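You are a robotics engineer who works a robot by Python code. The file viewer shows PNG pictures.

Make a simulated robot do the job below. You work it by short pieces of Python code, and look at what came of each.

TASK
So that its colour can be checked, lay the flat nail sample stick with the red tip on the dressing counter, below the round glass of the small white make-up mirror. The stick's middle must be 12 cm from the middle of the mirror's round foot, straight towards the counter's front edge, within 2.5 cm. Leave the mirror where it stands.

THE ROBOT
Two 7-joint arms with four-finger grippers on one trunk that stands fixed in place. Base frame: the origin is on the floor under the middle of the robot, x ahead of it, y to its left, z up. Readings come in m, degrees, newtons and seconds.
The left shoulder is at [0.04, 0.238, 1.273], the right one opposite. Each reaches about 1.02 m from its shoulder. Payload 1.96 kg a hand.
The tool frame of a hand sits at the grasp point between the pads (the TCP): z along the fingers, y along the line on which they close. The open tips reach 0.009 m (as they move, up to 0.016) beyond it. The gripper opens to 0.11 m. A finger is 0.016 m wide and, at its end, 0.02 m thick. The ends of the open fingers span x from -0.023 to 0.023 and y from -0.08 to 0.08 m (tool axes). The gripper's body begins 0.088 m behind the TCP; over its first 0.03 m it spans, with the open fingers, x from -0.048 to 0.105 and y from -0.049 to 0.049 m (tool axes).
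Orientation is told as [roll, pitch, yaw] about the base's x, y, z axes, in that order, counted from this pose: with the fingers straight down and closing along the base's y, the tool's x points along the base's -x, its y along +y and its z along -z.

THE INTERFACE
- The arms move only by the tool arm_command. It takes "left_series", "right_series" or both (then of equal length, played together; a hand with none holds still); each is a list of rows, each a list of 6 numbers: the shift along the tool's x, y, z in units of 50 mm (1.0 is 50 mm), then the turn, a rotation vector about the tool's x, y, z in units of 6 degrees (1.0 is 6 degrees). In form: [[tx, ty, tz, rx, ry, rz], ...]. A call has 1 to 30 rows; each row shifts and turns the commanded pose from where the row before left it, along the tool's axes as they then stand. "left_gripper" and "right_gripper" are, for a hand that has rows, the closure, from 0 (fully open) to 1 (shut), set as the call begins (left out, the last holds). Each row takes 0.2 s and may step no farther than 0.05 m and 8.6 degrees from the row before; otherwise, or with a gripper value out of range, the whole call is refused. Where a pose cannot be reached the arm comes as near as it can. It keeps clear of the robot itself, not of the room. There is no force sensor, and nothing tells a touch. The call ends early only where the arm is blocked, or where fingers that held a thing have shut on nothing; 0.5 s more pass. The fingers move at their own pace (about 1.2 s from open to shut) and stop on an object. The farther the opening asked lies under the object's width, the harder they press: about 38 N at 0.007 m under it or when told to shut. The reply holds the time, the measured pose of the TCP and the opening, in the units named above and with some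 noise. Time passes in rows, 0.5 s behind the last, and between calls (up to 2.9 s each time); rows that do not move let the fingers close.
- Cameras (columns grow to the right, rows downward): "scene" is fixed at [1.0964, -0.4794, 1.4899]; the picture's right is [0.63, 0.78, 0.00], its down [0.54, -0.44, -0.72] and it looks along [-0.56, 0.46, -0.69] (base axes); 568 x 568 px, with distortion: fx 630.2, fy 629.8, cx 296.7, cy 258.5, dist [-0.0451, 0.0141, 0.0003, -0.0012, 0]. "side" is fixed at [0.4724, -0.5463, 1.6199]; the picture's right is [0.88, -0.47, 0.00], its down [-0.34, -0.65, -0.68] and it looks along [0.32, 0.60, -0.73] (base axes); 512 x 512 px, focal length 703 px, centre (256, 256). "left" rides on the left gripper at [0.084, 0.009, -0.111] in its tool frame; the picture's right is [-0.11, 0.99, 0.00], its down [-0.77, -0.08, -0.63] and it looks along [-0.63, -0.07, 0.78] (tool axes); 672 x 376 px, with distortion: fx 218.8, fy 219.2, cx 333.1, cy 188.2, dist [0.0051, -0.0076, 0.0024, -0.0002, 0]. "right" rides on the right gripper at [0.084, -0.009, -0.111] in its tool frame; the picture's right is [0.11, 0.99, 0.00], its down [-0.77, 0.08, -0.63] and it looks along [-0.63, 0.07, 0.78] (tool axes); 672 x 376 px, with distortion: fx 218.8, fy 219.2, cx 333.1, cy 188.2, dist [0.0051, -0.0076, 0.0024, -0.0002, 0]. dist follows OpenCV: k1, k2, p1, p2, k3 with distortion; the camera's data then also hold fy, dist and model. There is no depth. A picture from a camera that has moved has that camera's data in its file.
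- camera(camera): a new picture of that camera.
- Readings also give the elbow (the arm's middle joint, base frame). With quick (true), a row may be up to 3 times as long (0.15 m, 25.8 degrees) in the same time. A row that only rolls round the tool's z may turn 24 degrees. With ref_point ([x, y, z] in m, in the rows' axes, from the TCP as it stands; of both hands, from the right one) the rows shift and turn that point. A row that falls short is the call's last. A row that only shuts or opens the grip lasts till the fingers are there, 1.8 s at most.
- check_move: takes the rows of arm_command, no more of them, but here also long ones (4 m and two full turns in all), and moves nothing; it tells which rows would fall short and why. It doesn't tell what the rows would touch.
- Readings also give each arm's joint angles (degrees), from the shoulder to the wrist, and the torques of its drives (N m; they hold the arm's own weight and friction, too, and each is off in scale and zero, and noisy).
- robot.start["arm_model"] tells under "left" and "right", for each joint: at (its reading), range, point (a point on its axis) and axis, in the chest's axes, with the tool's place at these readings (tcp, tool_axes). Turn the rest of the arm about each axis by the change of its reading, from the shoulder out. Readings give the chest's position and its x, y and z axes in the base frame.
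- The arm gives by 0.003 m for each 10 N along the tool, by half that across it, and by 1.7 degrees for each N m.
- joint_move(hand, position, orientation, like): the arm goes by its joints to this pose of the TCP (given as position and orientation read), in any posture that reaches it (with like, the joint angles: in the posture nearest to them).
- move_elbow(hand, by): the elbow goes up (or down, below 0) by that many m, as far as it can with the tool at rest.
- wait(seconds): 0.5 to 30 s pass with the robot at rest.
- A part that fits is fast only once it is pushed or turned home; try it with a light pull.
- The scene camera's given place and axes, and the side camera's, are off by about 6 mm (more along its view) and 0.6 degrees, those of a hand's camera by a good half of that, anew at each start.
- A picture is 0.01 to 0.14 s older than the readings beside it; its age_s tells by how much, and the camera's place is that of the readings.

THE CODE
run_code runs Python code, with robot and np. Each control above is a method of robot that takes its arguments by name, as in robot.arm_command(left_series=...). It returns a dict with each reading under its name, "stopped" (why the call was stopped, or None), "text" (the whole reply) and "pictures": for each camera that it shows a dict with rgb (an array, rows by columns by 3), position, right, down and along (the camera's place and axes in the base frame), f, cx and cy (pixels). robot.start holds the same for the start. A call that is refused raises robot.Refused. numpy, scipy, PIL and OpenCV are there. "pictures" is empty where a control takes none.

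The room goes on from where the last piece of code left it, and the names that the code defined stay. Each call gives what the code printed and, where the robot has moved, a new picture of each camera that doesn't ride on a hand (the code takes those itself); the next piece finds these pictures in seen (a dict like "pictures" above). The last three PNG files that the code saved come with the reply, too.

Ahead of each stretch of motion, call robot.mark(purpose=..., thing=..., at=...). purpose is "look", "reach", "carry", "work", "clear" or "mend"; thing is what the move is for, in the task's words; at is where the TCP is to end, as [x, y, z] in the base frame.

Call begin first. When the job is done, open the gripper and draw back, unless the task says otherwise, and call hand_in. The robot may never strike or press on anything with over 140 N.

Request:
begin()

```text
The code runs in /workdir/runs/start0.
t: 0.0
left_position: [0.7401, 0.1481, 1.1587]
left_orientation: [0.0, 0.0, -13.9]
left_opening: 0.11
left_joint angles: [94.1, 18.5, -78.4, 60.4, 133.7, -129.5, 74.7]
left_joint torques: [35.79, -2.28, 9.02, -1.43, 0.01, -0.12, 0.61]
left_elbow: [0.4696, 0.3453, 1.312]
right_position: [0.4495, -0.2757, 1.1481]
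right_orientation: [0.1, 0.0, -13.9]
right_opening: 0.1103
right_joint angles: [94.0, 55.5, -77.1, 126.1, -123.4, 127.0, -139.1]
right_joint torques: [18.34, -2.99, 10.02, -2.03, -0.03, -0.25, 0.29]
right_elbow: [0.3156, -0.5861, 1.3002]
chest position: [0.0001, -0.0003, 1.273]
chest axes: [[1.0, 0.0, 0.0], [0.0, 1.0, 0.0], [0.0, 0.0, 1.0]]
at 0 s; pictures: scene, side
```

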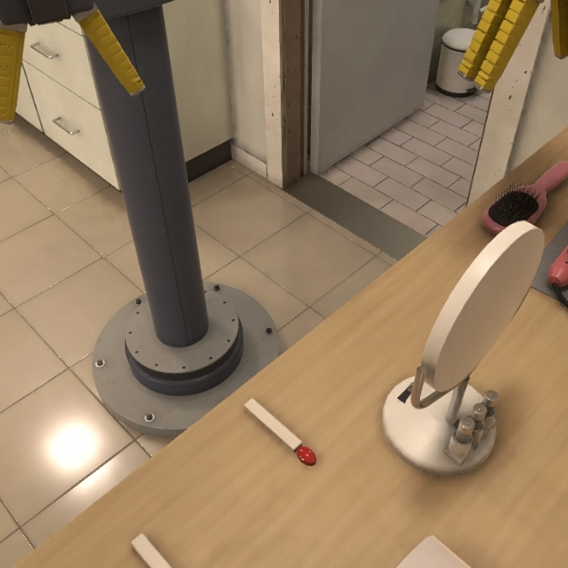

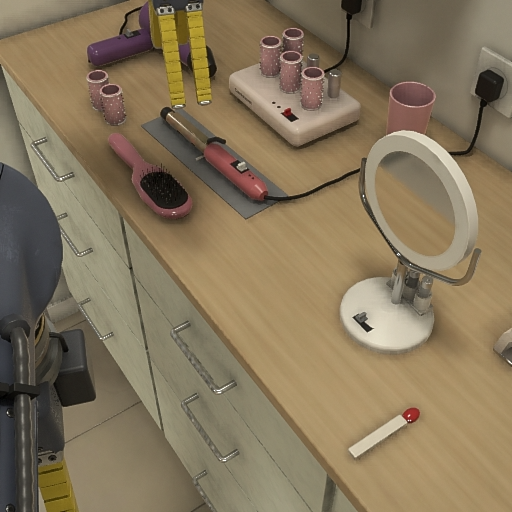

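```python
import cv2
from PIL import Image
print(robot.start.keys())
print(robot.start['text'])
print(robot.start['arm_model'])
P={}
for c in ['scene','side','left','right']:
    r=robot.camera(camera=c)
    p=r['pictures'][c]; P[c]=p
    print(c,{k:v for k,v in p.items() if k!='rgb'})
def save(name,rgb,s=2):
    Image.fromarray(cv2.resize(np.asarray(rgb,dtype=np.uint8),None,fx=s,fy=s,interpolation=cv2.INTER_CUBIC)).save(name)
save('left.png',P['left']['rgb']);save('right.png',P['right']['rgb']);save('side.png',P['side']['rgb'])
```

```text
dict_keys(['stopped', 'text', 't', 'left_position', 'left_orientation', 'left_opening', 'left_joint angles', 'left_joint torques', 'left_elbow', 'right_position', 'right_orientation', 'right_opening', 'right_joint angles', 'right_joint torques', 'right_elbow', 'chest position', 'chest axes', 'pictures', 'arm_model'])
t: 0.0
left_position: [0.7401, 0.1481, 1.1587]
left_orientation: [0.0, 0.0, -13.9]
left_opening: 0.11
left_joint angles: [94.1, 18.5, -78.4, 60.4, 133.7, -129.5, 74.7]
left_joint torques: [35.79, -2.28, 9.02, -1.43, 0.01, -0.12, 0.61]
left_elbow: [0.4696, 0.3453, 1.312]
right_position: [0.4495, -0.2757, 1.1481]
right_orientation: [0.1, 0.0, -13.9]
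right_opening: 0.1103
right_joint angles: [94.0, 55.5, -77.1, 126.1, -123.4, 127.0, -139.1]
right_joint torques: [18.34, -2.99, 10.02, -2.03, -0.03, -0.25, 0.29]
right_elbow: [0.3156, -0.5861, 1.3002]
chest position: [0.0001, -0.0003, 1.273]
chest axes: [[1.0, 0.0, 0.0], [0.0, 1.0, 0.0], [0.0, 0.0, 1.0]]
{'left': {'at': [94.11, 18.48, -78.41, 60.36, 133.67, -129.5, 74.75], 'range': [[-66.0, 170.0], [-23.0, 147.0], [-147.0, 147.0], [2.0, 144.0], [-164.0, 164.0], [-164.0, 164.0], [-172.0, 172.0]], 'point': [[0.04, 0.1611, 0.0], [0.04, 0.2383, 0.0], [0.1656, 0.2804, 0.009], [0.4684, 0.3479, 0.0375], [0.5704, 0.3007, 0.0607], [0.7396, 0.1487, 0.1138], [0.7396, 0.1487, 0.0588]], 'axis': [[0.0, -1.0, 0.0], [-0.0717, 0.0, 0.9974], [-0.946, -0.317, -0.068], [0.1337, -0.1905, -0.9725], [-0.7245, 0.6507, -0.2271], [-0.8659, -0.021, 0.4998], [-0.0004, 0.0001, 1.0]], 'slides': [False, False, False, False, False, False, False], 'tcp': [0.7397, 0.1486, -0.1141], 'tool_axes': [[-0.9709, 0.2395, -0.0004], [0.2395, 0.9709, 0.0], [0.0004, -0.0001, -1.0]]}, 'right': {'at': [94.03, 55.48, -77.1, 126.13, -123.45, 127.0, -139.1], 'range': [[-66.0, 170.0], [-23.0, 147.0], [-147.0, 147.0], [2.0, 144.0], [-164.0, 164.0], [-164.0, 164.0], [-172.0, 172.0]], 'point': [[0.04, -0.1611, 0.0], [0.04, -0.2383, 0.0], [0.1151, -0.3477, 0.0053], [0.3161, -0.5846, 0.0269], [0.3797, -0.4934, 0.0556], [0.45, -0.2758, 0.1028], [0.45, -0.2757, 0.0478]], 'axis': [[0.0, -1.0, 0.0], [0.0703, 0.0, -0.9975], [0.5653, -0.8239, 0.0399], [-0.252, -0.1265, 0.9594], [0.3011, 0.9319, 0.202], [-0.3936, 0.772, -0.4991], [-0.0005, 0.0011, -1.0]], 'slides': [False, False, False, False, False, False, False], 'tcp': [0.4499, -0.2755, -0.1251], 'tool_axes': [[-0.9708, 0.24, 0.0008], [0.24, 0.9708, 0.001], [-0.0005, 0.0011, -1.0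]]}}
scene {'position': array([ 1.0964, -0.4794,  1.4899]), 'right': array([0.6315, 0.7754, 0.    ]), 'down': array([ 0.5357, -0.4363, -0.723 ]), 'along': array([-0.5606,  0.4566, -0.6909]), 'f': 630.2, 'cx': 296.7, 'cy': 258.5, 'fy': 629.8, 'dist': array([-0.0451,  0.0141,  0.0003, -0.0012,  0.    ]), 'model': 'radial', 'age_s': 0.089}
side {'position': array([ 0.4724, -0.5463,  1.6199]), 'right': array([ 0.884 , -0.4675,  0.    ]), 'down': array([-0.3426, -0.6479, -0.6803]), 'along': array([ 0.318 ,  0.6014, -0.7329]), 'f': 703.4, 'cx': 256.0, 'cy': 256.0, 'age_s': 0.093}
left {'position': array([0.6609, 0.1782, 1.2694]), 'right': array([0.3412, 0.9401, 0.0017]), 'down': array([ 0.7287, -0.2657,  0.6312]), 'along': array([ 0.5937, -0.2141, -0.7756]), 'f': 218.8, 'cx': 333.1, 'cy': 188.2, 'fy': 219.2, 'dist': array([ 0.0051, -0.0076,  0.0024, -0.0002,  0.    ]), 'model': 'radial', 'age_s': 0.02}
right {'position': array([ 0.3656, -0.2642,  1.258 ]), 'right': array([0.1338, 0.991 , 0.0011]), 'down': array([ 0.7706, -0.1047,  0.6286]), 'along': array([ 0.6231, -0.0833, -0.7777]), 'f': 218.8, 'cx': 333.1, 'cy': 188.2, 'fy': 219.2, 'dist': array([ 0.0051, -0.0076,  0.0024, -0.0002,  0.    ]), 'model': 'radial', 'age_s': 0.02}
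at 0 s; pictures: left.png, right.png, side.png
```

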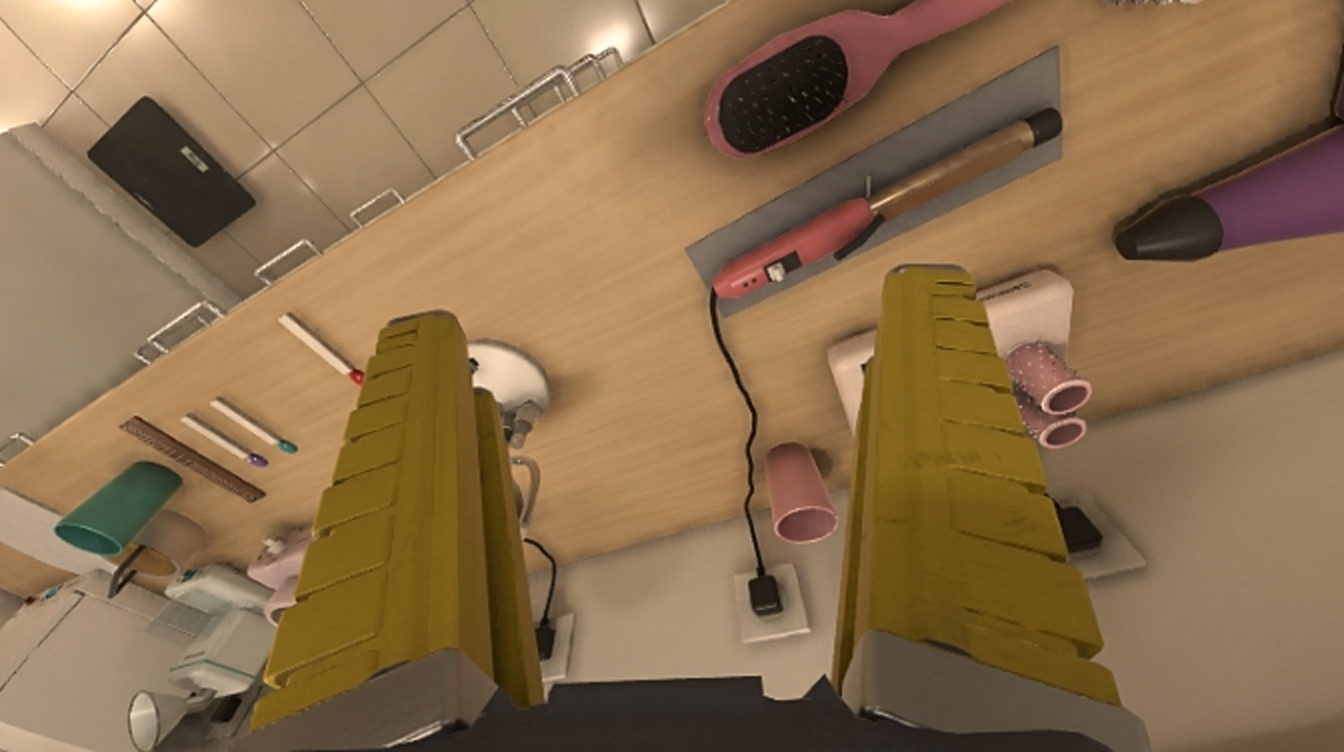

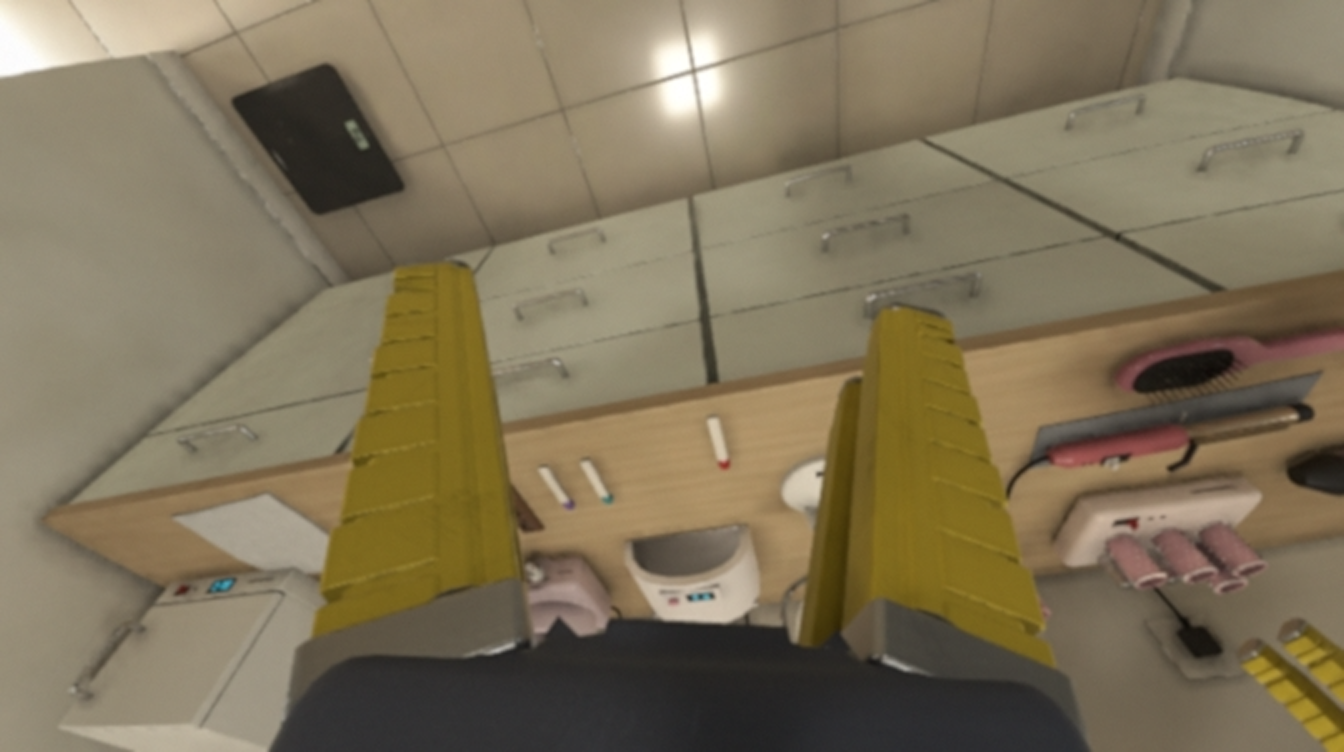

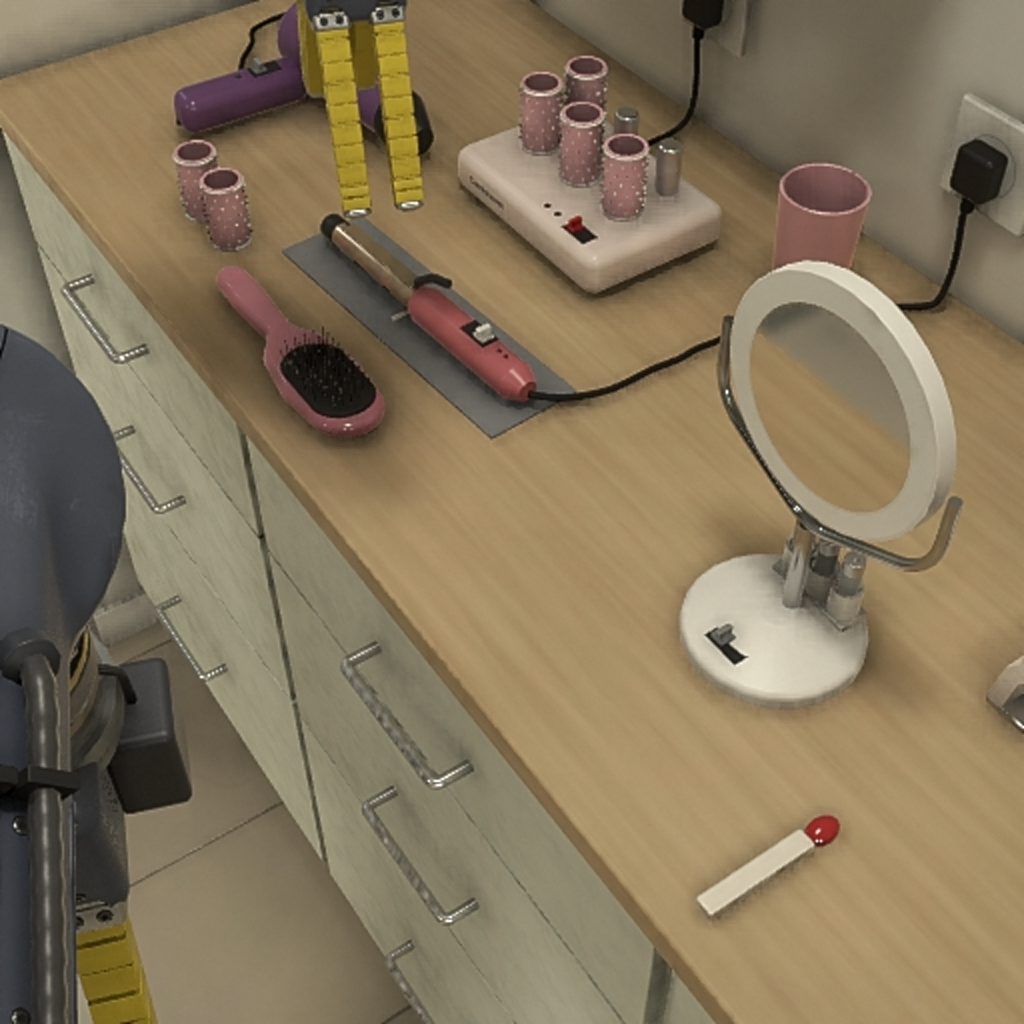

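```python
def crop(name,p,x0,y0,x1,y1,s=6,grid=10):
    rgb=np.asarray(p['rgb'],dtype=np.uint8)[y0:y1,x0:x1]
    im=cv2.resize(rgb,None,fx=s,fy=s,interpolation=cv2.INTER_CUBIC).copy()
    for x in range((x0//grid+1)*grid,x1,grid):
        X=int((x-x0+.5)*s); cv2.line(im,(X,0),(X,8),(0,0,255),1); cv2.putText(im,str(x),(X-12,20),0,0.35,(0,0,255),1)
        for y in range((y0//grid+1)*grid,y1,grid):
            cv2.circle(im,(X,int((y-y0+.5)*s)),1,(0,0,255),-1)
    for y in range((y0//grid+1)*grid,y1,grid):
        Y=int((y-y0+.5)*s); cv2.line(im,(0,Y),(8,Y),(0,0,255),1); cv2.putText(im,str(y),(10,Y+4),0,0.35,(0,0,255),1)
    Image.fromarray(im).save(name)
crop('a.png',P['scene'],230,385,335,480,9)
crop('b.png',P['side'],335,390,435,475,9)
crop('c.png',P['left'],125,140,200,205,12)
```

```text
at 0 s; pictures: a.png, b.png, c.png
```

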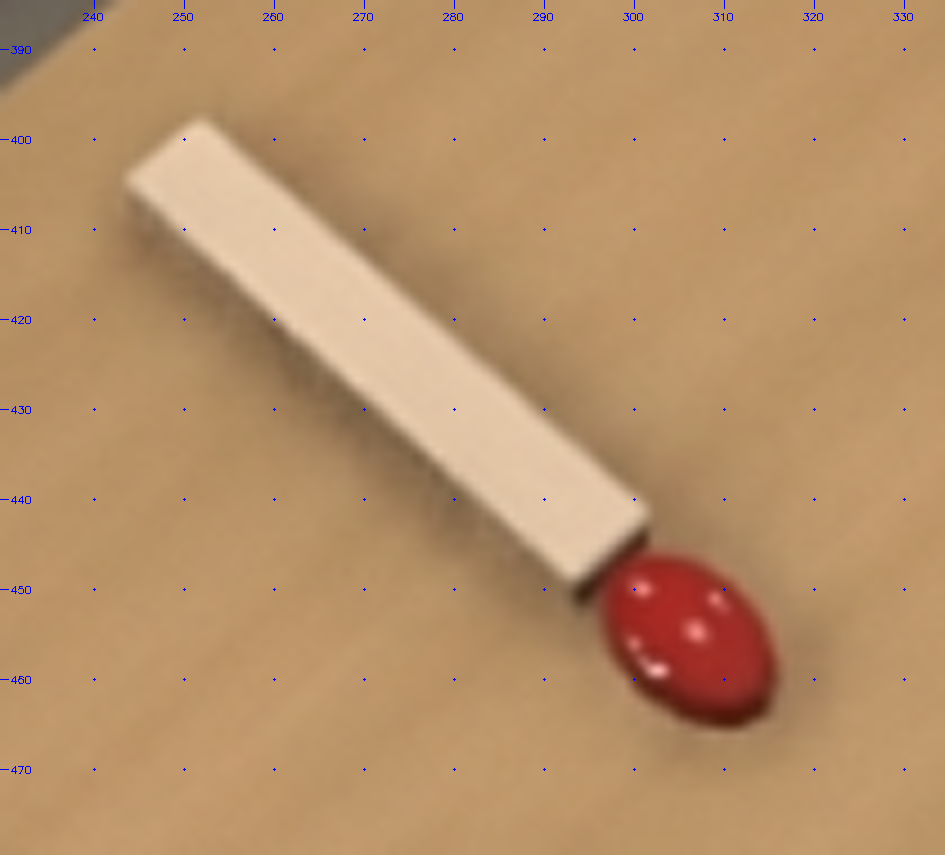

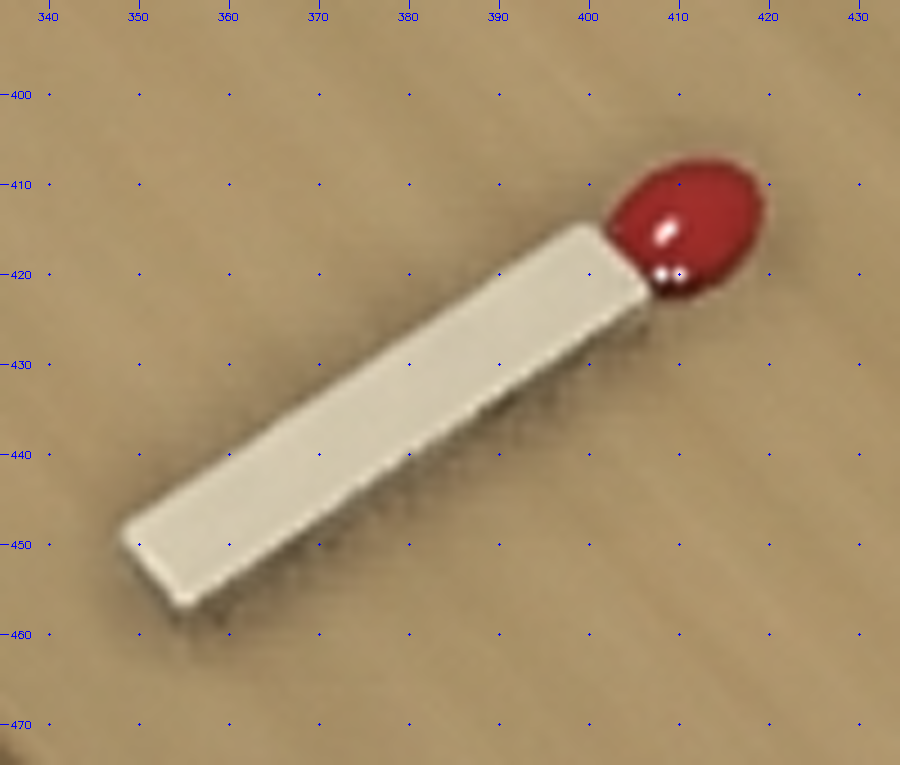

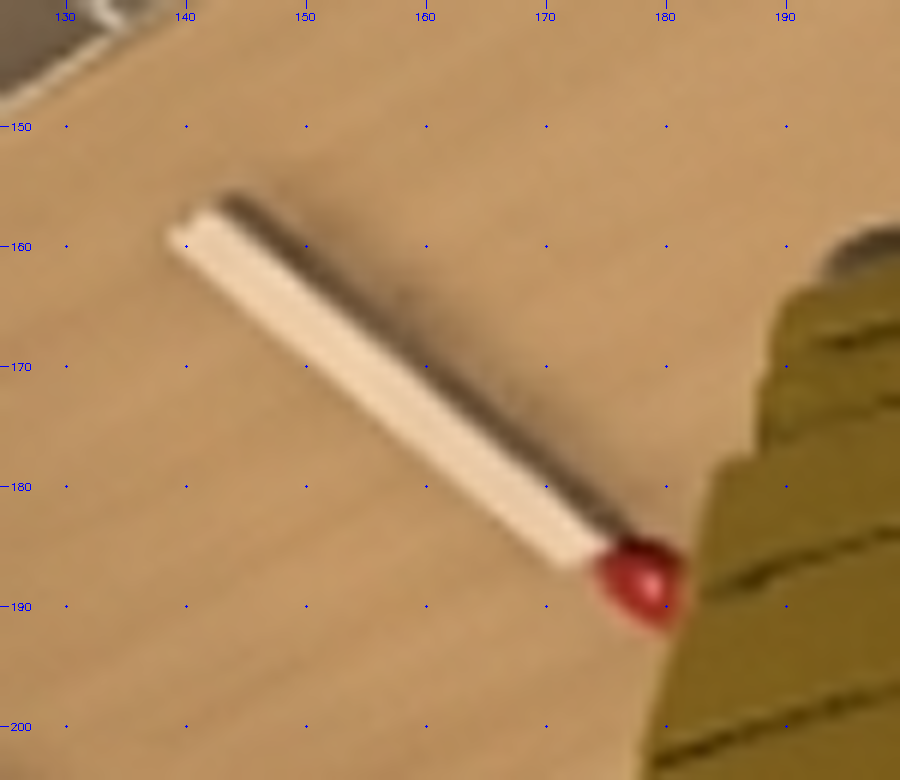

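```python
def K(p): return np.array([[p['f'],0,p['cx']],[0,p.get('fy',p['f']),p['cy']],[0,0,1.]])
def ray(p,uv):
    d=np.array(p.get('dist',np.zeros(5)),float)
    n=cv2.undistortPoints(np.array([[uv]],float),K(p),d)[0,0]
    v=p['right']*n[0]+p['down']*n[1]+p['along']
    return np.array(p['position']),v/np.linalg.norm(v)
def proj(p,X):
    X=np.atleast_2d(X).astype(float)-p['position']
    C=np.stack([X@p['right'],X@p['down'],X@p['along']],1)
    return cv2.projectPoints(C,np.zeros(3),np.zeros(3),K(p),np.array(p.get('dist',np.zeros(5)),float))[0][:,0]
def tri(obs):
    A=np.zeros((3,3));b=np.zeros(3)
    for p,uv in obs:
        o,v=ray(p,uv);M=np.eye(3)-np.outer(v,v);A+=M;b+=M@o
    X=np.linalg.solve(A,b)
    return X,[np.round(proj(p,X)[0]-uv,1) for p,uv in obs]
def onz(p,uv,z):
    o,v=ray(p,uv);return o+v*(z-o[2])/v[2]
np.set_printoptions(precision=4,suppress=True)
S,D,L,R=P['scene'],P['side'],P['left'],P['right']
pts={'tail_l':[(S,(252,397.3)),(D,(347.8,448.3)),(L,(142,156.3))],
'tail_r':[(S,(243.2,404.4)),(D,(355,457.3)),(L,(138.2,159.3))],
'head_l':[(S,(302,441.7)),(D,(399.7,413.7)),(L,(175.5,184.8))],
'head_r':[(S,(293,449.7)),(D,(407.3,422)),(L,(171.5,187.2))],
'red':[(S,(306.3,455.6)),(D,(411,415)),(L,(178,188))]}
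for k,o in pts.items():
    print(k,tri(o),tri(o[:2]),tri([o[0],o[2]])[0],tri(o[1:])[0])
crop('a.png',S,370,360,510,490,7)
crop('b.png',D,330,255,450,365,8)
crop('c.png',R,330,185,430,270,9)
```

```text
tail_l (array([ 0.7453, -0.2594,  0.8844]), [array([-0.3, -3.8]), array([2.6, 2.4]), array([1.7, 0. ])]) (array([ 0.7459, -0.2569,  0.8793]), [array([ 2., -2.]), array([1.4, 2.5])]) [ 0.7462 -0.2624  0.8829] [ 0.7428 -0.2574  0.889 ]
tail_r (array([ 0.7471, -0.2725,  0.8845]), [array([ 0. , -3.7]), array([3.1, 2.2]), array([ 1.4, -0.3])]) (array([ 0.7472, -0.2701,  0.8791]), [array([ 2.1, -2.1]), array([1.5, 2.6])]) [ 0.7484 -0.2757  0.8834] [ 0.7447 -0.2703  0.8889]
head_l (array([ 0.8248, -0.251 ,  0.8848]), [array([-0.2, -4.2]), array([3.6, 2. ]), array([ 1.2, -0.5])]) (array([ 0.8252, -0.2479,  0.8782]), [array([ 2.2, -2.4]), array([1.5, 2.6])]) [ 0.8268 -0.2545  0.8838] [ 0.8216 -0.2487  0.8896]
head_r (array([ 0.8265, -0.2643,  0.885 ]), [array([ 0.2, -4.2]), array([4. , 1.9]), array([ 1. , -0.7])]) (array([ 0.8266, -0.2614,  0.8784]), [array([ 2.4, -2.5]), array([1.6, 2.8])]) [ 0.8286 -0.2679  0.8843] [ 0.8234 -0.2617  0.8898]
red (array([ 0.8374, -0.257 ,  0.8804]), [array([-1.3, -4.7]), array([3.4, 2.1]), array([ 1.9, -0.1])]) (array([ 0.8387, -0.2533,  0.8729]), [array([ 2.1, -2.2]), array([1.4, 2.4])]) [ 0.8391 -0.2603  0.8793] [ 0.8332 -0.2549  0.8859]
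at 0 s; pictures: a.png, b.png, c.png
```

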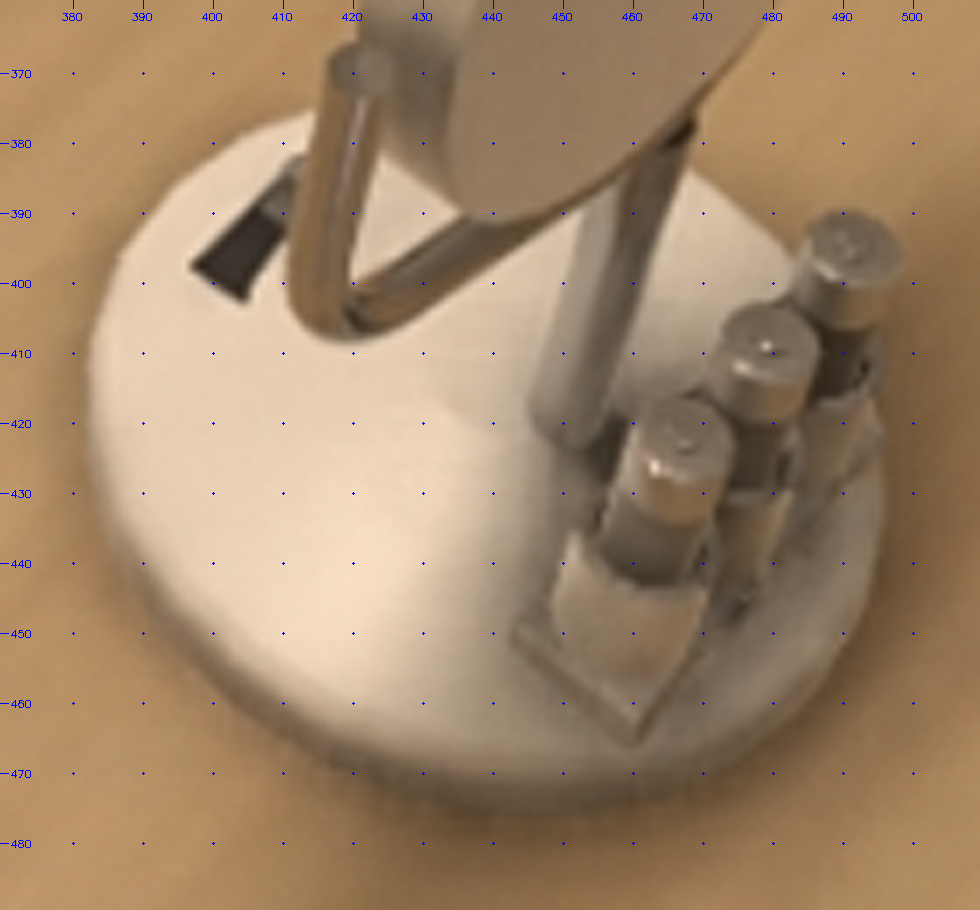

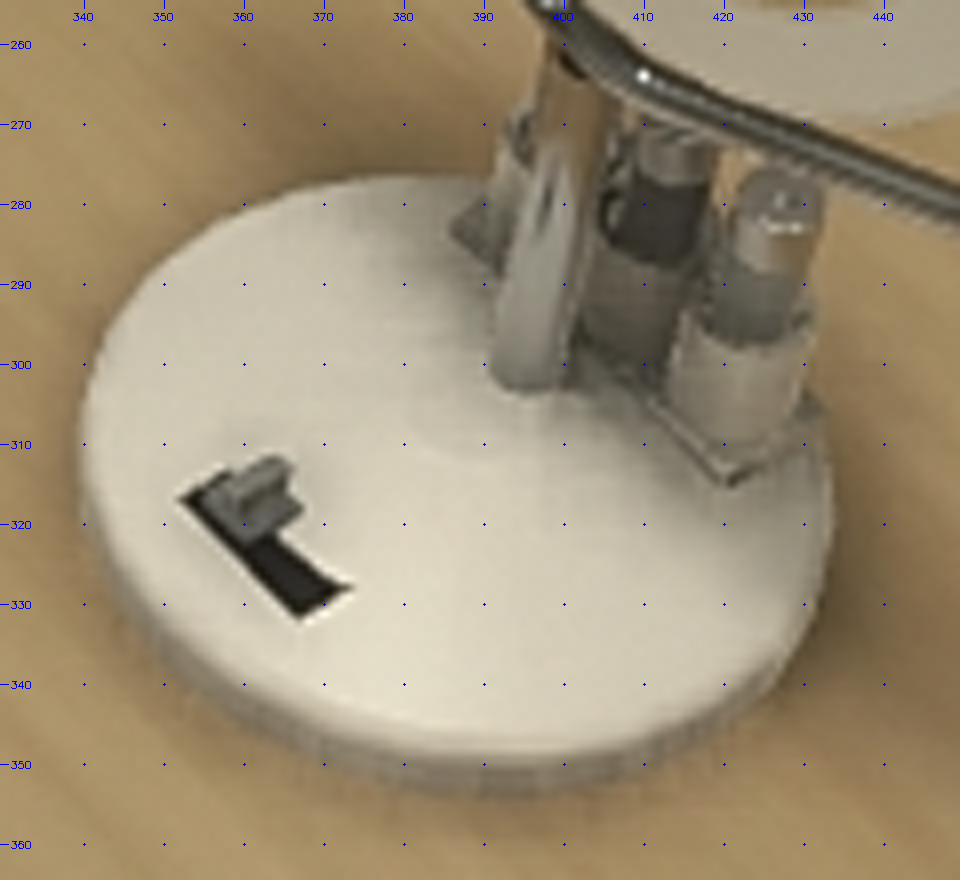

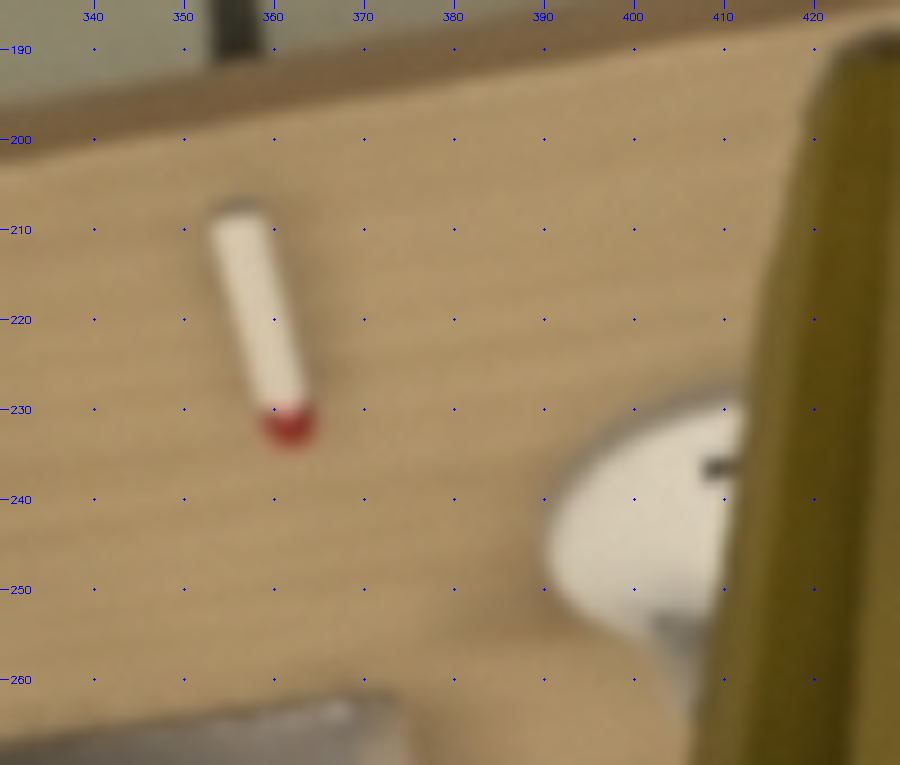

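```python
pts['tail_l'].append((R,(358.8,208.2)));pts['tail_r'].append((R,(353,209)))
pts['head_l'].append((R,(363.8,229.6)));pts['head_r'].append((R,(358.3,230.4)))
for k,o in pts.items(): print(k,tri(o), tri(o[2:])[0] if len(o)>3 else '')
def top(p,z,x0=0.6,x1=1.1,y0=-0.5,y1=0.2,res=0.0007):
    xs=np.arange(x1,x0,-res);ys=np.arange(y1,y0,-res)
    X,Y=np.meshgrid(xs,ys,indexing='ij')
    uv=proj(p,np.stack([X.ravel(),Y.ravel(),np.full(X.size,z)],1)).reshape(X.shape+(2,)).astype(np.float32)
    im=cv2.remap(np.asarray(p['rgb'],dtype=np.uint8),uv[...,0],uv[...,1],cv2.INTER_CUBIC)
    for x in np.arange(np.ceil(x0*20)/20,x1,0.05):
        for y in np.arange(np.ceil(y0*20)/20,y1,0.05):
            cv2.circle(im,(int((y1-y)/res),int((x1-x)/res)),2,(0,0,255),-1)
        cv2.putText(im,'%.2f'%x,(2,int((x1-x)/res)),0,0.4,(0,0,255),1)
    for y in np.arange(np.ceil(y0*20)/20,y1,0.05): cv2.putText(im,'%.2f'%y,(int((y1-y)/res)-15,12),0,0.4,(0,0,255),1)
    return im
for n,p in zip('abc',[S,D,L]): Image.fromarray(top(p,0.88)).save(n+'.png')
```

```text
tail_l (array([ 0.7438, -0.2569,  0.8811]), [array([ 0.8, -4.2]), array([-0. ,  2.6]), array([ 3.1, -1.8]), array([-1.9,  2.3])]) [ 0.7392 -0.2544  0.8859]
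tail_r (array([ 0.7454, -0.2704,  0.8809]), [array([ 0.9, -3.9]), array([0.5, 2.7]), array([ 2.7, -2.2]), array([-1.6,  2.5])]) [ 0.7417 -0.2684  0.8848]
head_l (array([ 0.8236, -0.2485,  0.8813]), [array([ 0.9, -4.6]), array([1.1, 2.3]), array([ 2.5, -2.2]), array([-1.7,  2.2])]) [ 0.819  -0.2461  0.8859]
head_r (array([ 0.8252, -0.2622,  0.8814]), [array([ 1. , -4.4]), array([1.5, 2.5]), array([ 2.2, -2.4]), array([-1.4,  2.2])]) [ 0.8215 -0.2606  0.8849]
red (array([ 0.8374, -0.257 ,  0.8804]), [array([-1.3, -4.7]), array([3.4, 2.1]), array([ 1.9, -0.1])])
at 0 s; pictures: a.png, b.png, c.png
```

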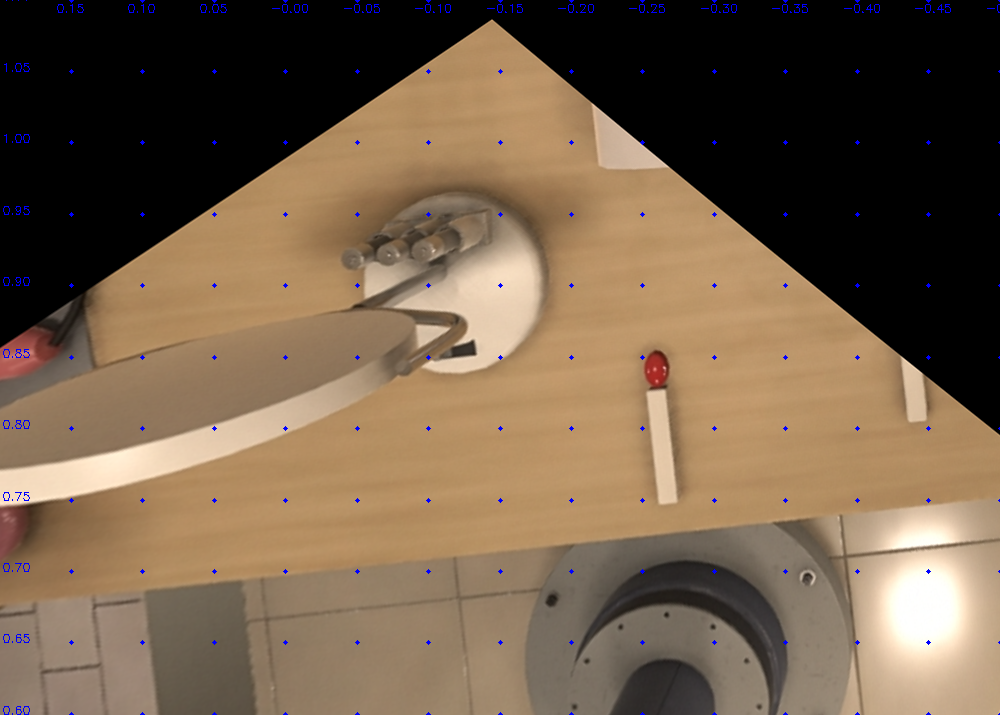

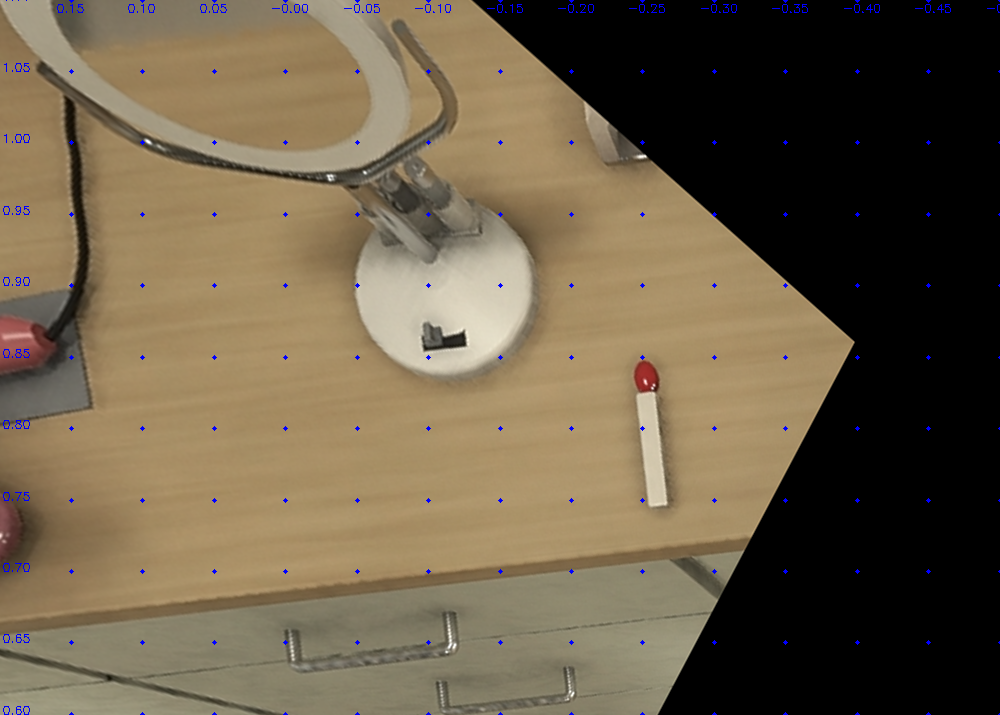

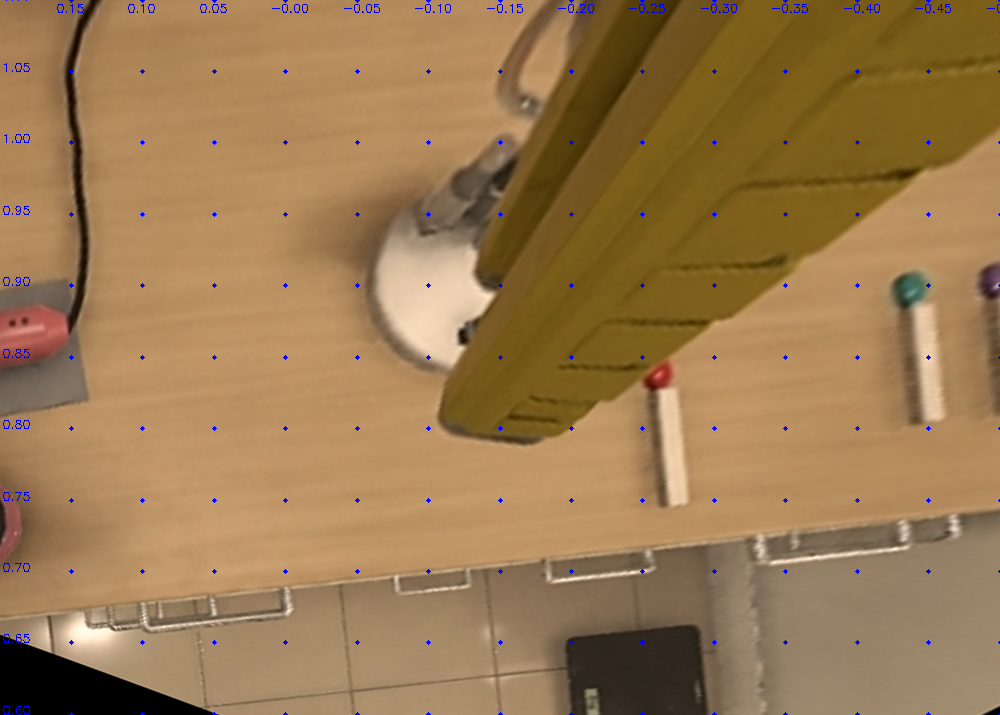

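```python
crop('a.png',S,400,205,568,420,5)
crop('b.png',D,345,115,500,300,5)
crop('c.png',S,0,0,170,140,6)
```

```text
at 0 s; pictures: a.png, b.png, c.png
```

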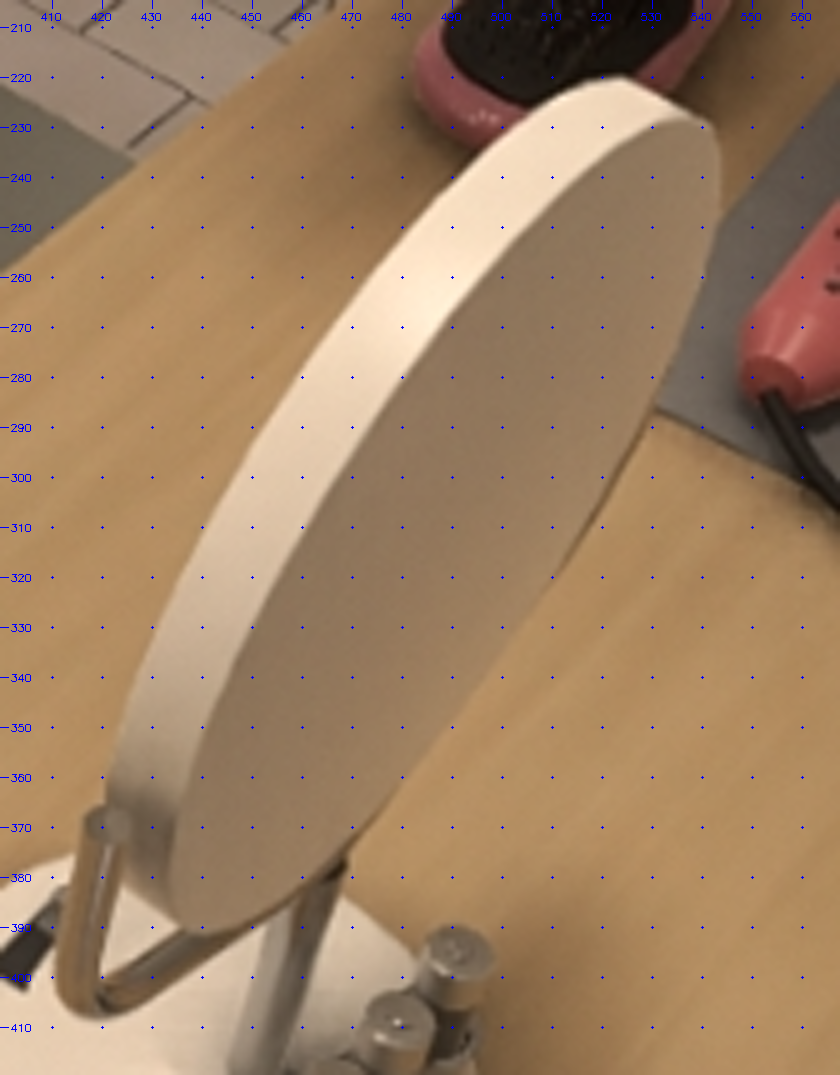

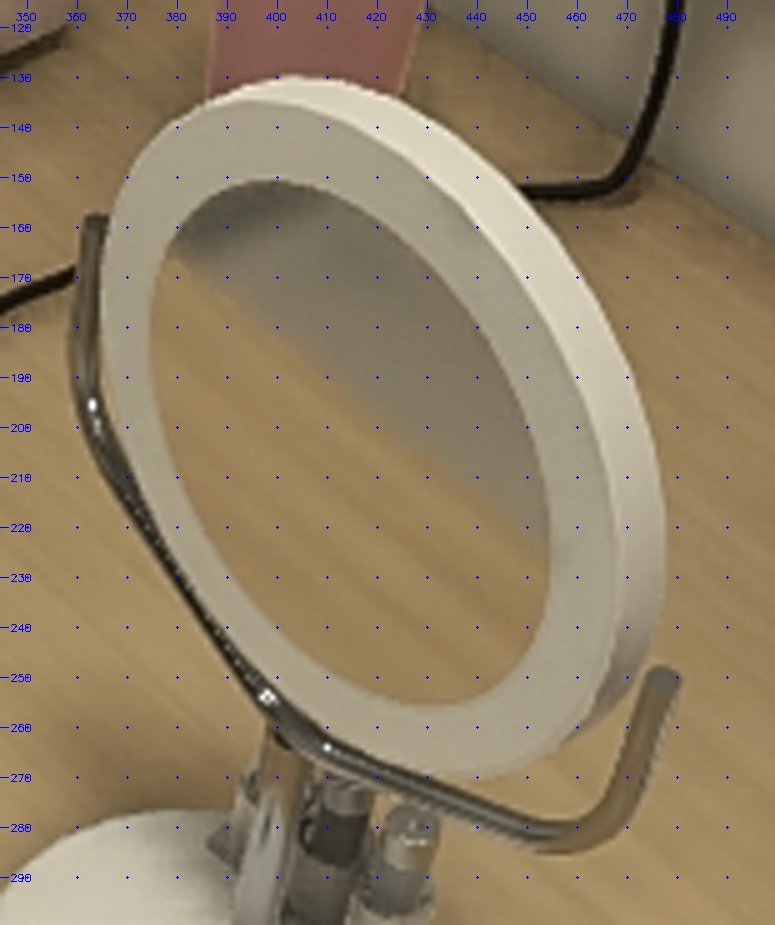

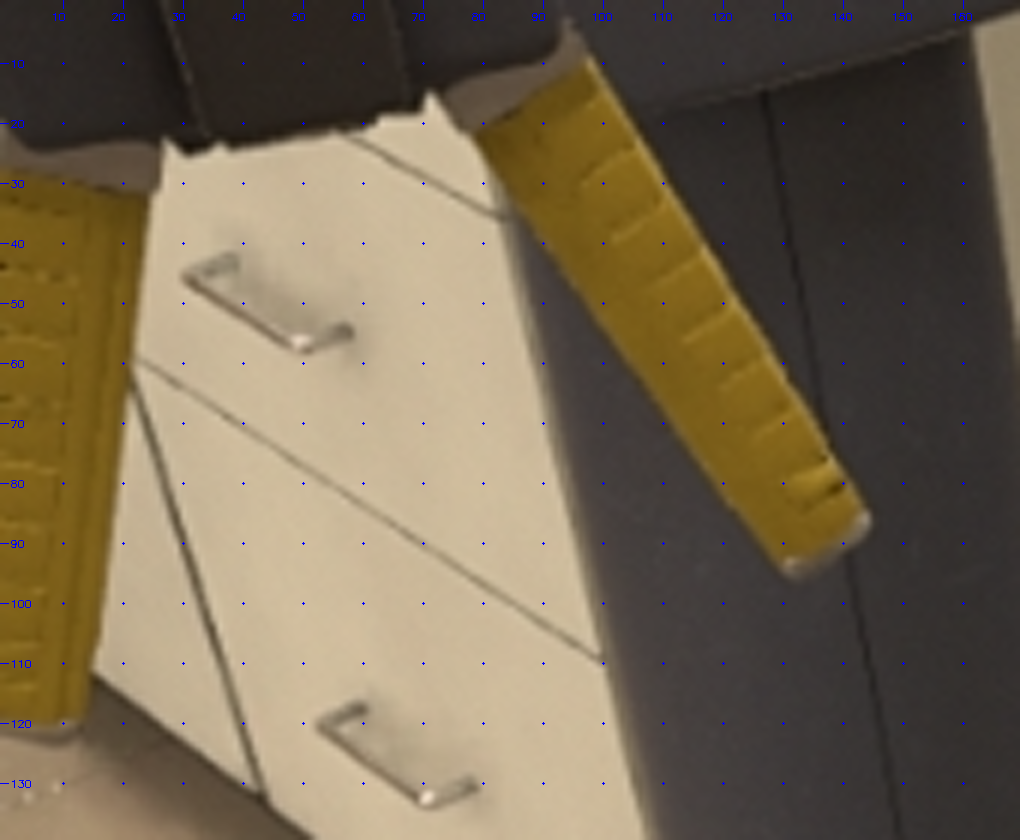

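```python
from scipy.optimize import least_squares
from scipy.spatial.transform import Rotation as Rot
print('yoke top',tri([(S,(421,369.5)),(D,(477,250))]))
print('pin',tri([(S,(467,423)),(D,(427,279.5))]))
print('slot',tri([(S,(396.8,397.8)),(D,(367,332))]),tri([(S,(404.7,403)),(D,(373.8,327.7))]))
fD=[(395,134.5),(420,143),(440,158),(460,192),(468,225),(460,260),(435,270),(364.5,175),(370,150),(380,139)]
bS=[(535,228),(544,240),(530,286),(510,320),(480,360),(460,382),(441,391.5),(433.5,380),(440,352),(460,310),(480,280),(500,255),(520,235)]
fS=[(522,219.7),(500,232),(480,252),(460,279),(440,311),(425,346)]
th=np.linspace(0,2*np.pi,1500)
def circ(c,n,r):
    a=np.cross(n,[0.1,0,1.]) if abs(n[2])<.9 else np.cross(n,[0,1,0.]);a/=np.linalg.norm(a);b=np.cross(n,a)
    return c+r*(np.outer(np.cos(th),a)+np.outer(np.sin(th),b))
def dd(p,C,uvs):
    q=proj(p,C);return [np.min(np.linalg.norm(q-u,axis=1)) for u in uvs]
def res(x):
    c=x[:3];n=np.array([-np.cos(x[3])*np.cos(x[4]),-np.sin(x[3])*np.cos(x[4]),np.sin(x[4])])
    return dd(D,circ(c,n,x[5]),fD)+dd(S,circ(c,n,x[5]),fS)+dd(S,circ(c-n*x[6],n,x[5]),bS)
o=least_squares(res,[0.9,-0.11,1.06,0.1,0,0.08,0.015],diff_step=1e-3,x_scale=0.01);print(o.x,np.degrees(o.x[3:5]),np.round(o.fun,1))
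crop('a.png',L,330,10,550,170,5)
crop('b.png',D,130,95,300,230,6)
crop('c.png',R,490,165,672,260,6)
```

```text
yoke top (array([ 0.9218, -0.2036,  1.0722]), [array([ 2.6, -3. ]), array([1.3, 2.8])])
pin (array([ 0.941 , -0.13  ,  0.9392]), [array([ 2. , -2.3]), array([1. , 2.2])])
slot (array([ 0.8541, -0.1334,  0.8864]), [array([ 1.7, -1.9]), array([1. , 2.1])]) (array([ 0.8651, -0.1323,  0.8877]), [array([ 1.7, -1.9]), array([0.9, 2. ])])
[ 0.9046 -0.1112  1.0712  0.102  -0.0015  0.0843  0.0137] [ 5.8422 -0.0881] [1.1 0.4 1.8 0.2 0.7 2.  3.3 0.1 0.6 0.8 0.9 0.3 0.1 0.3 0.5 0.4 1.4 1.7
 0.1 0.5 0.4 1.6 2.6 0.8 0.2 0.5 0.2 0.2 0.1]
at 0 s; pictures: a.png, b.png, c.png
```

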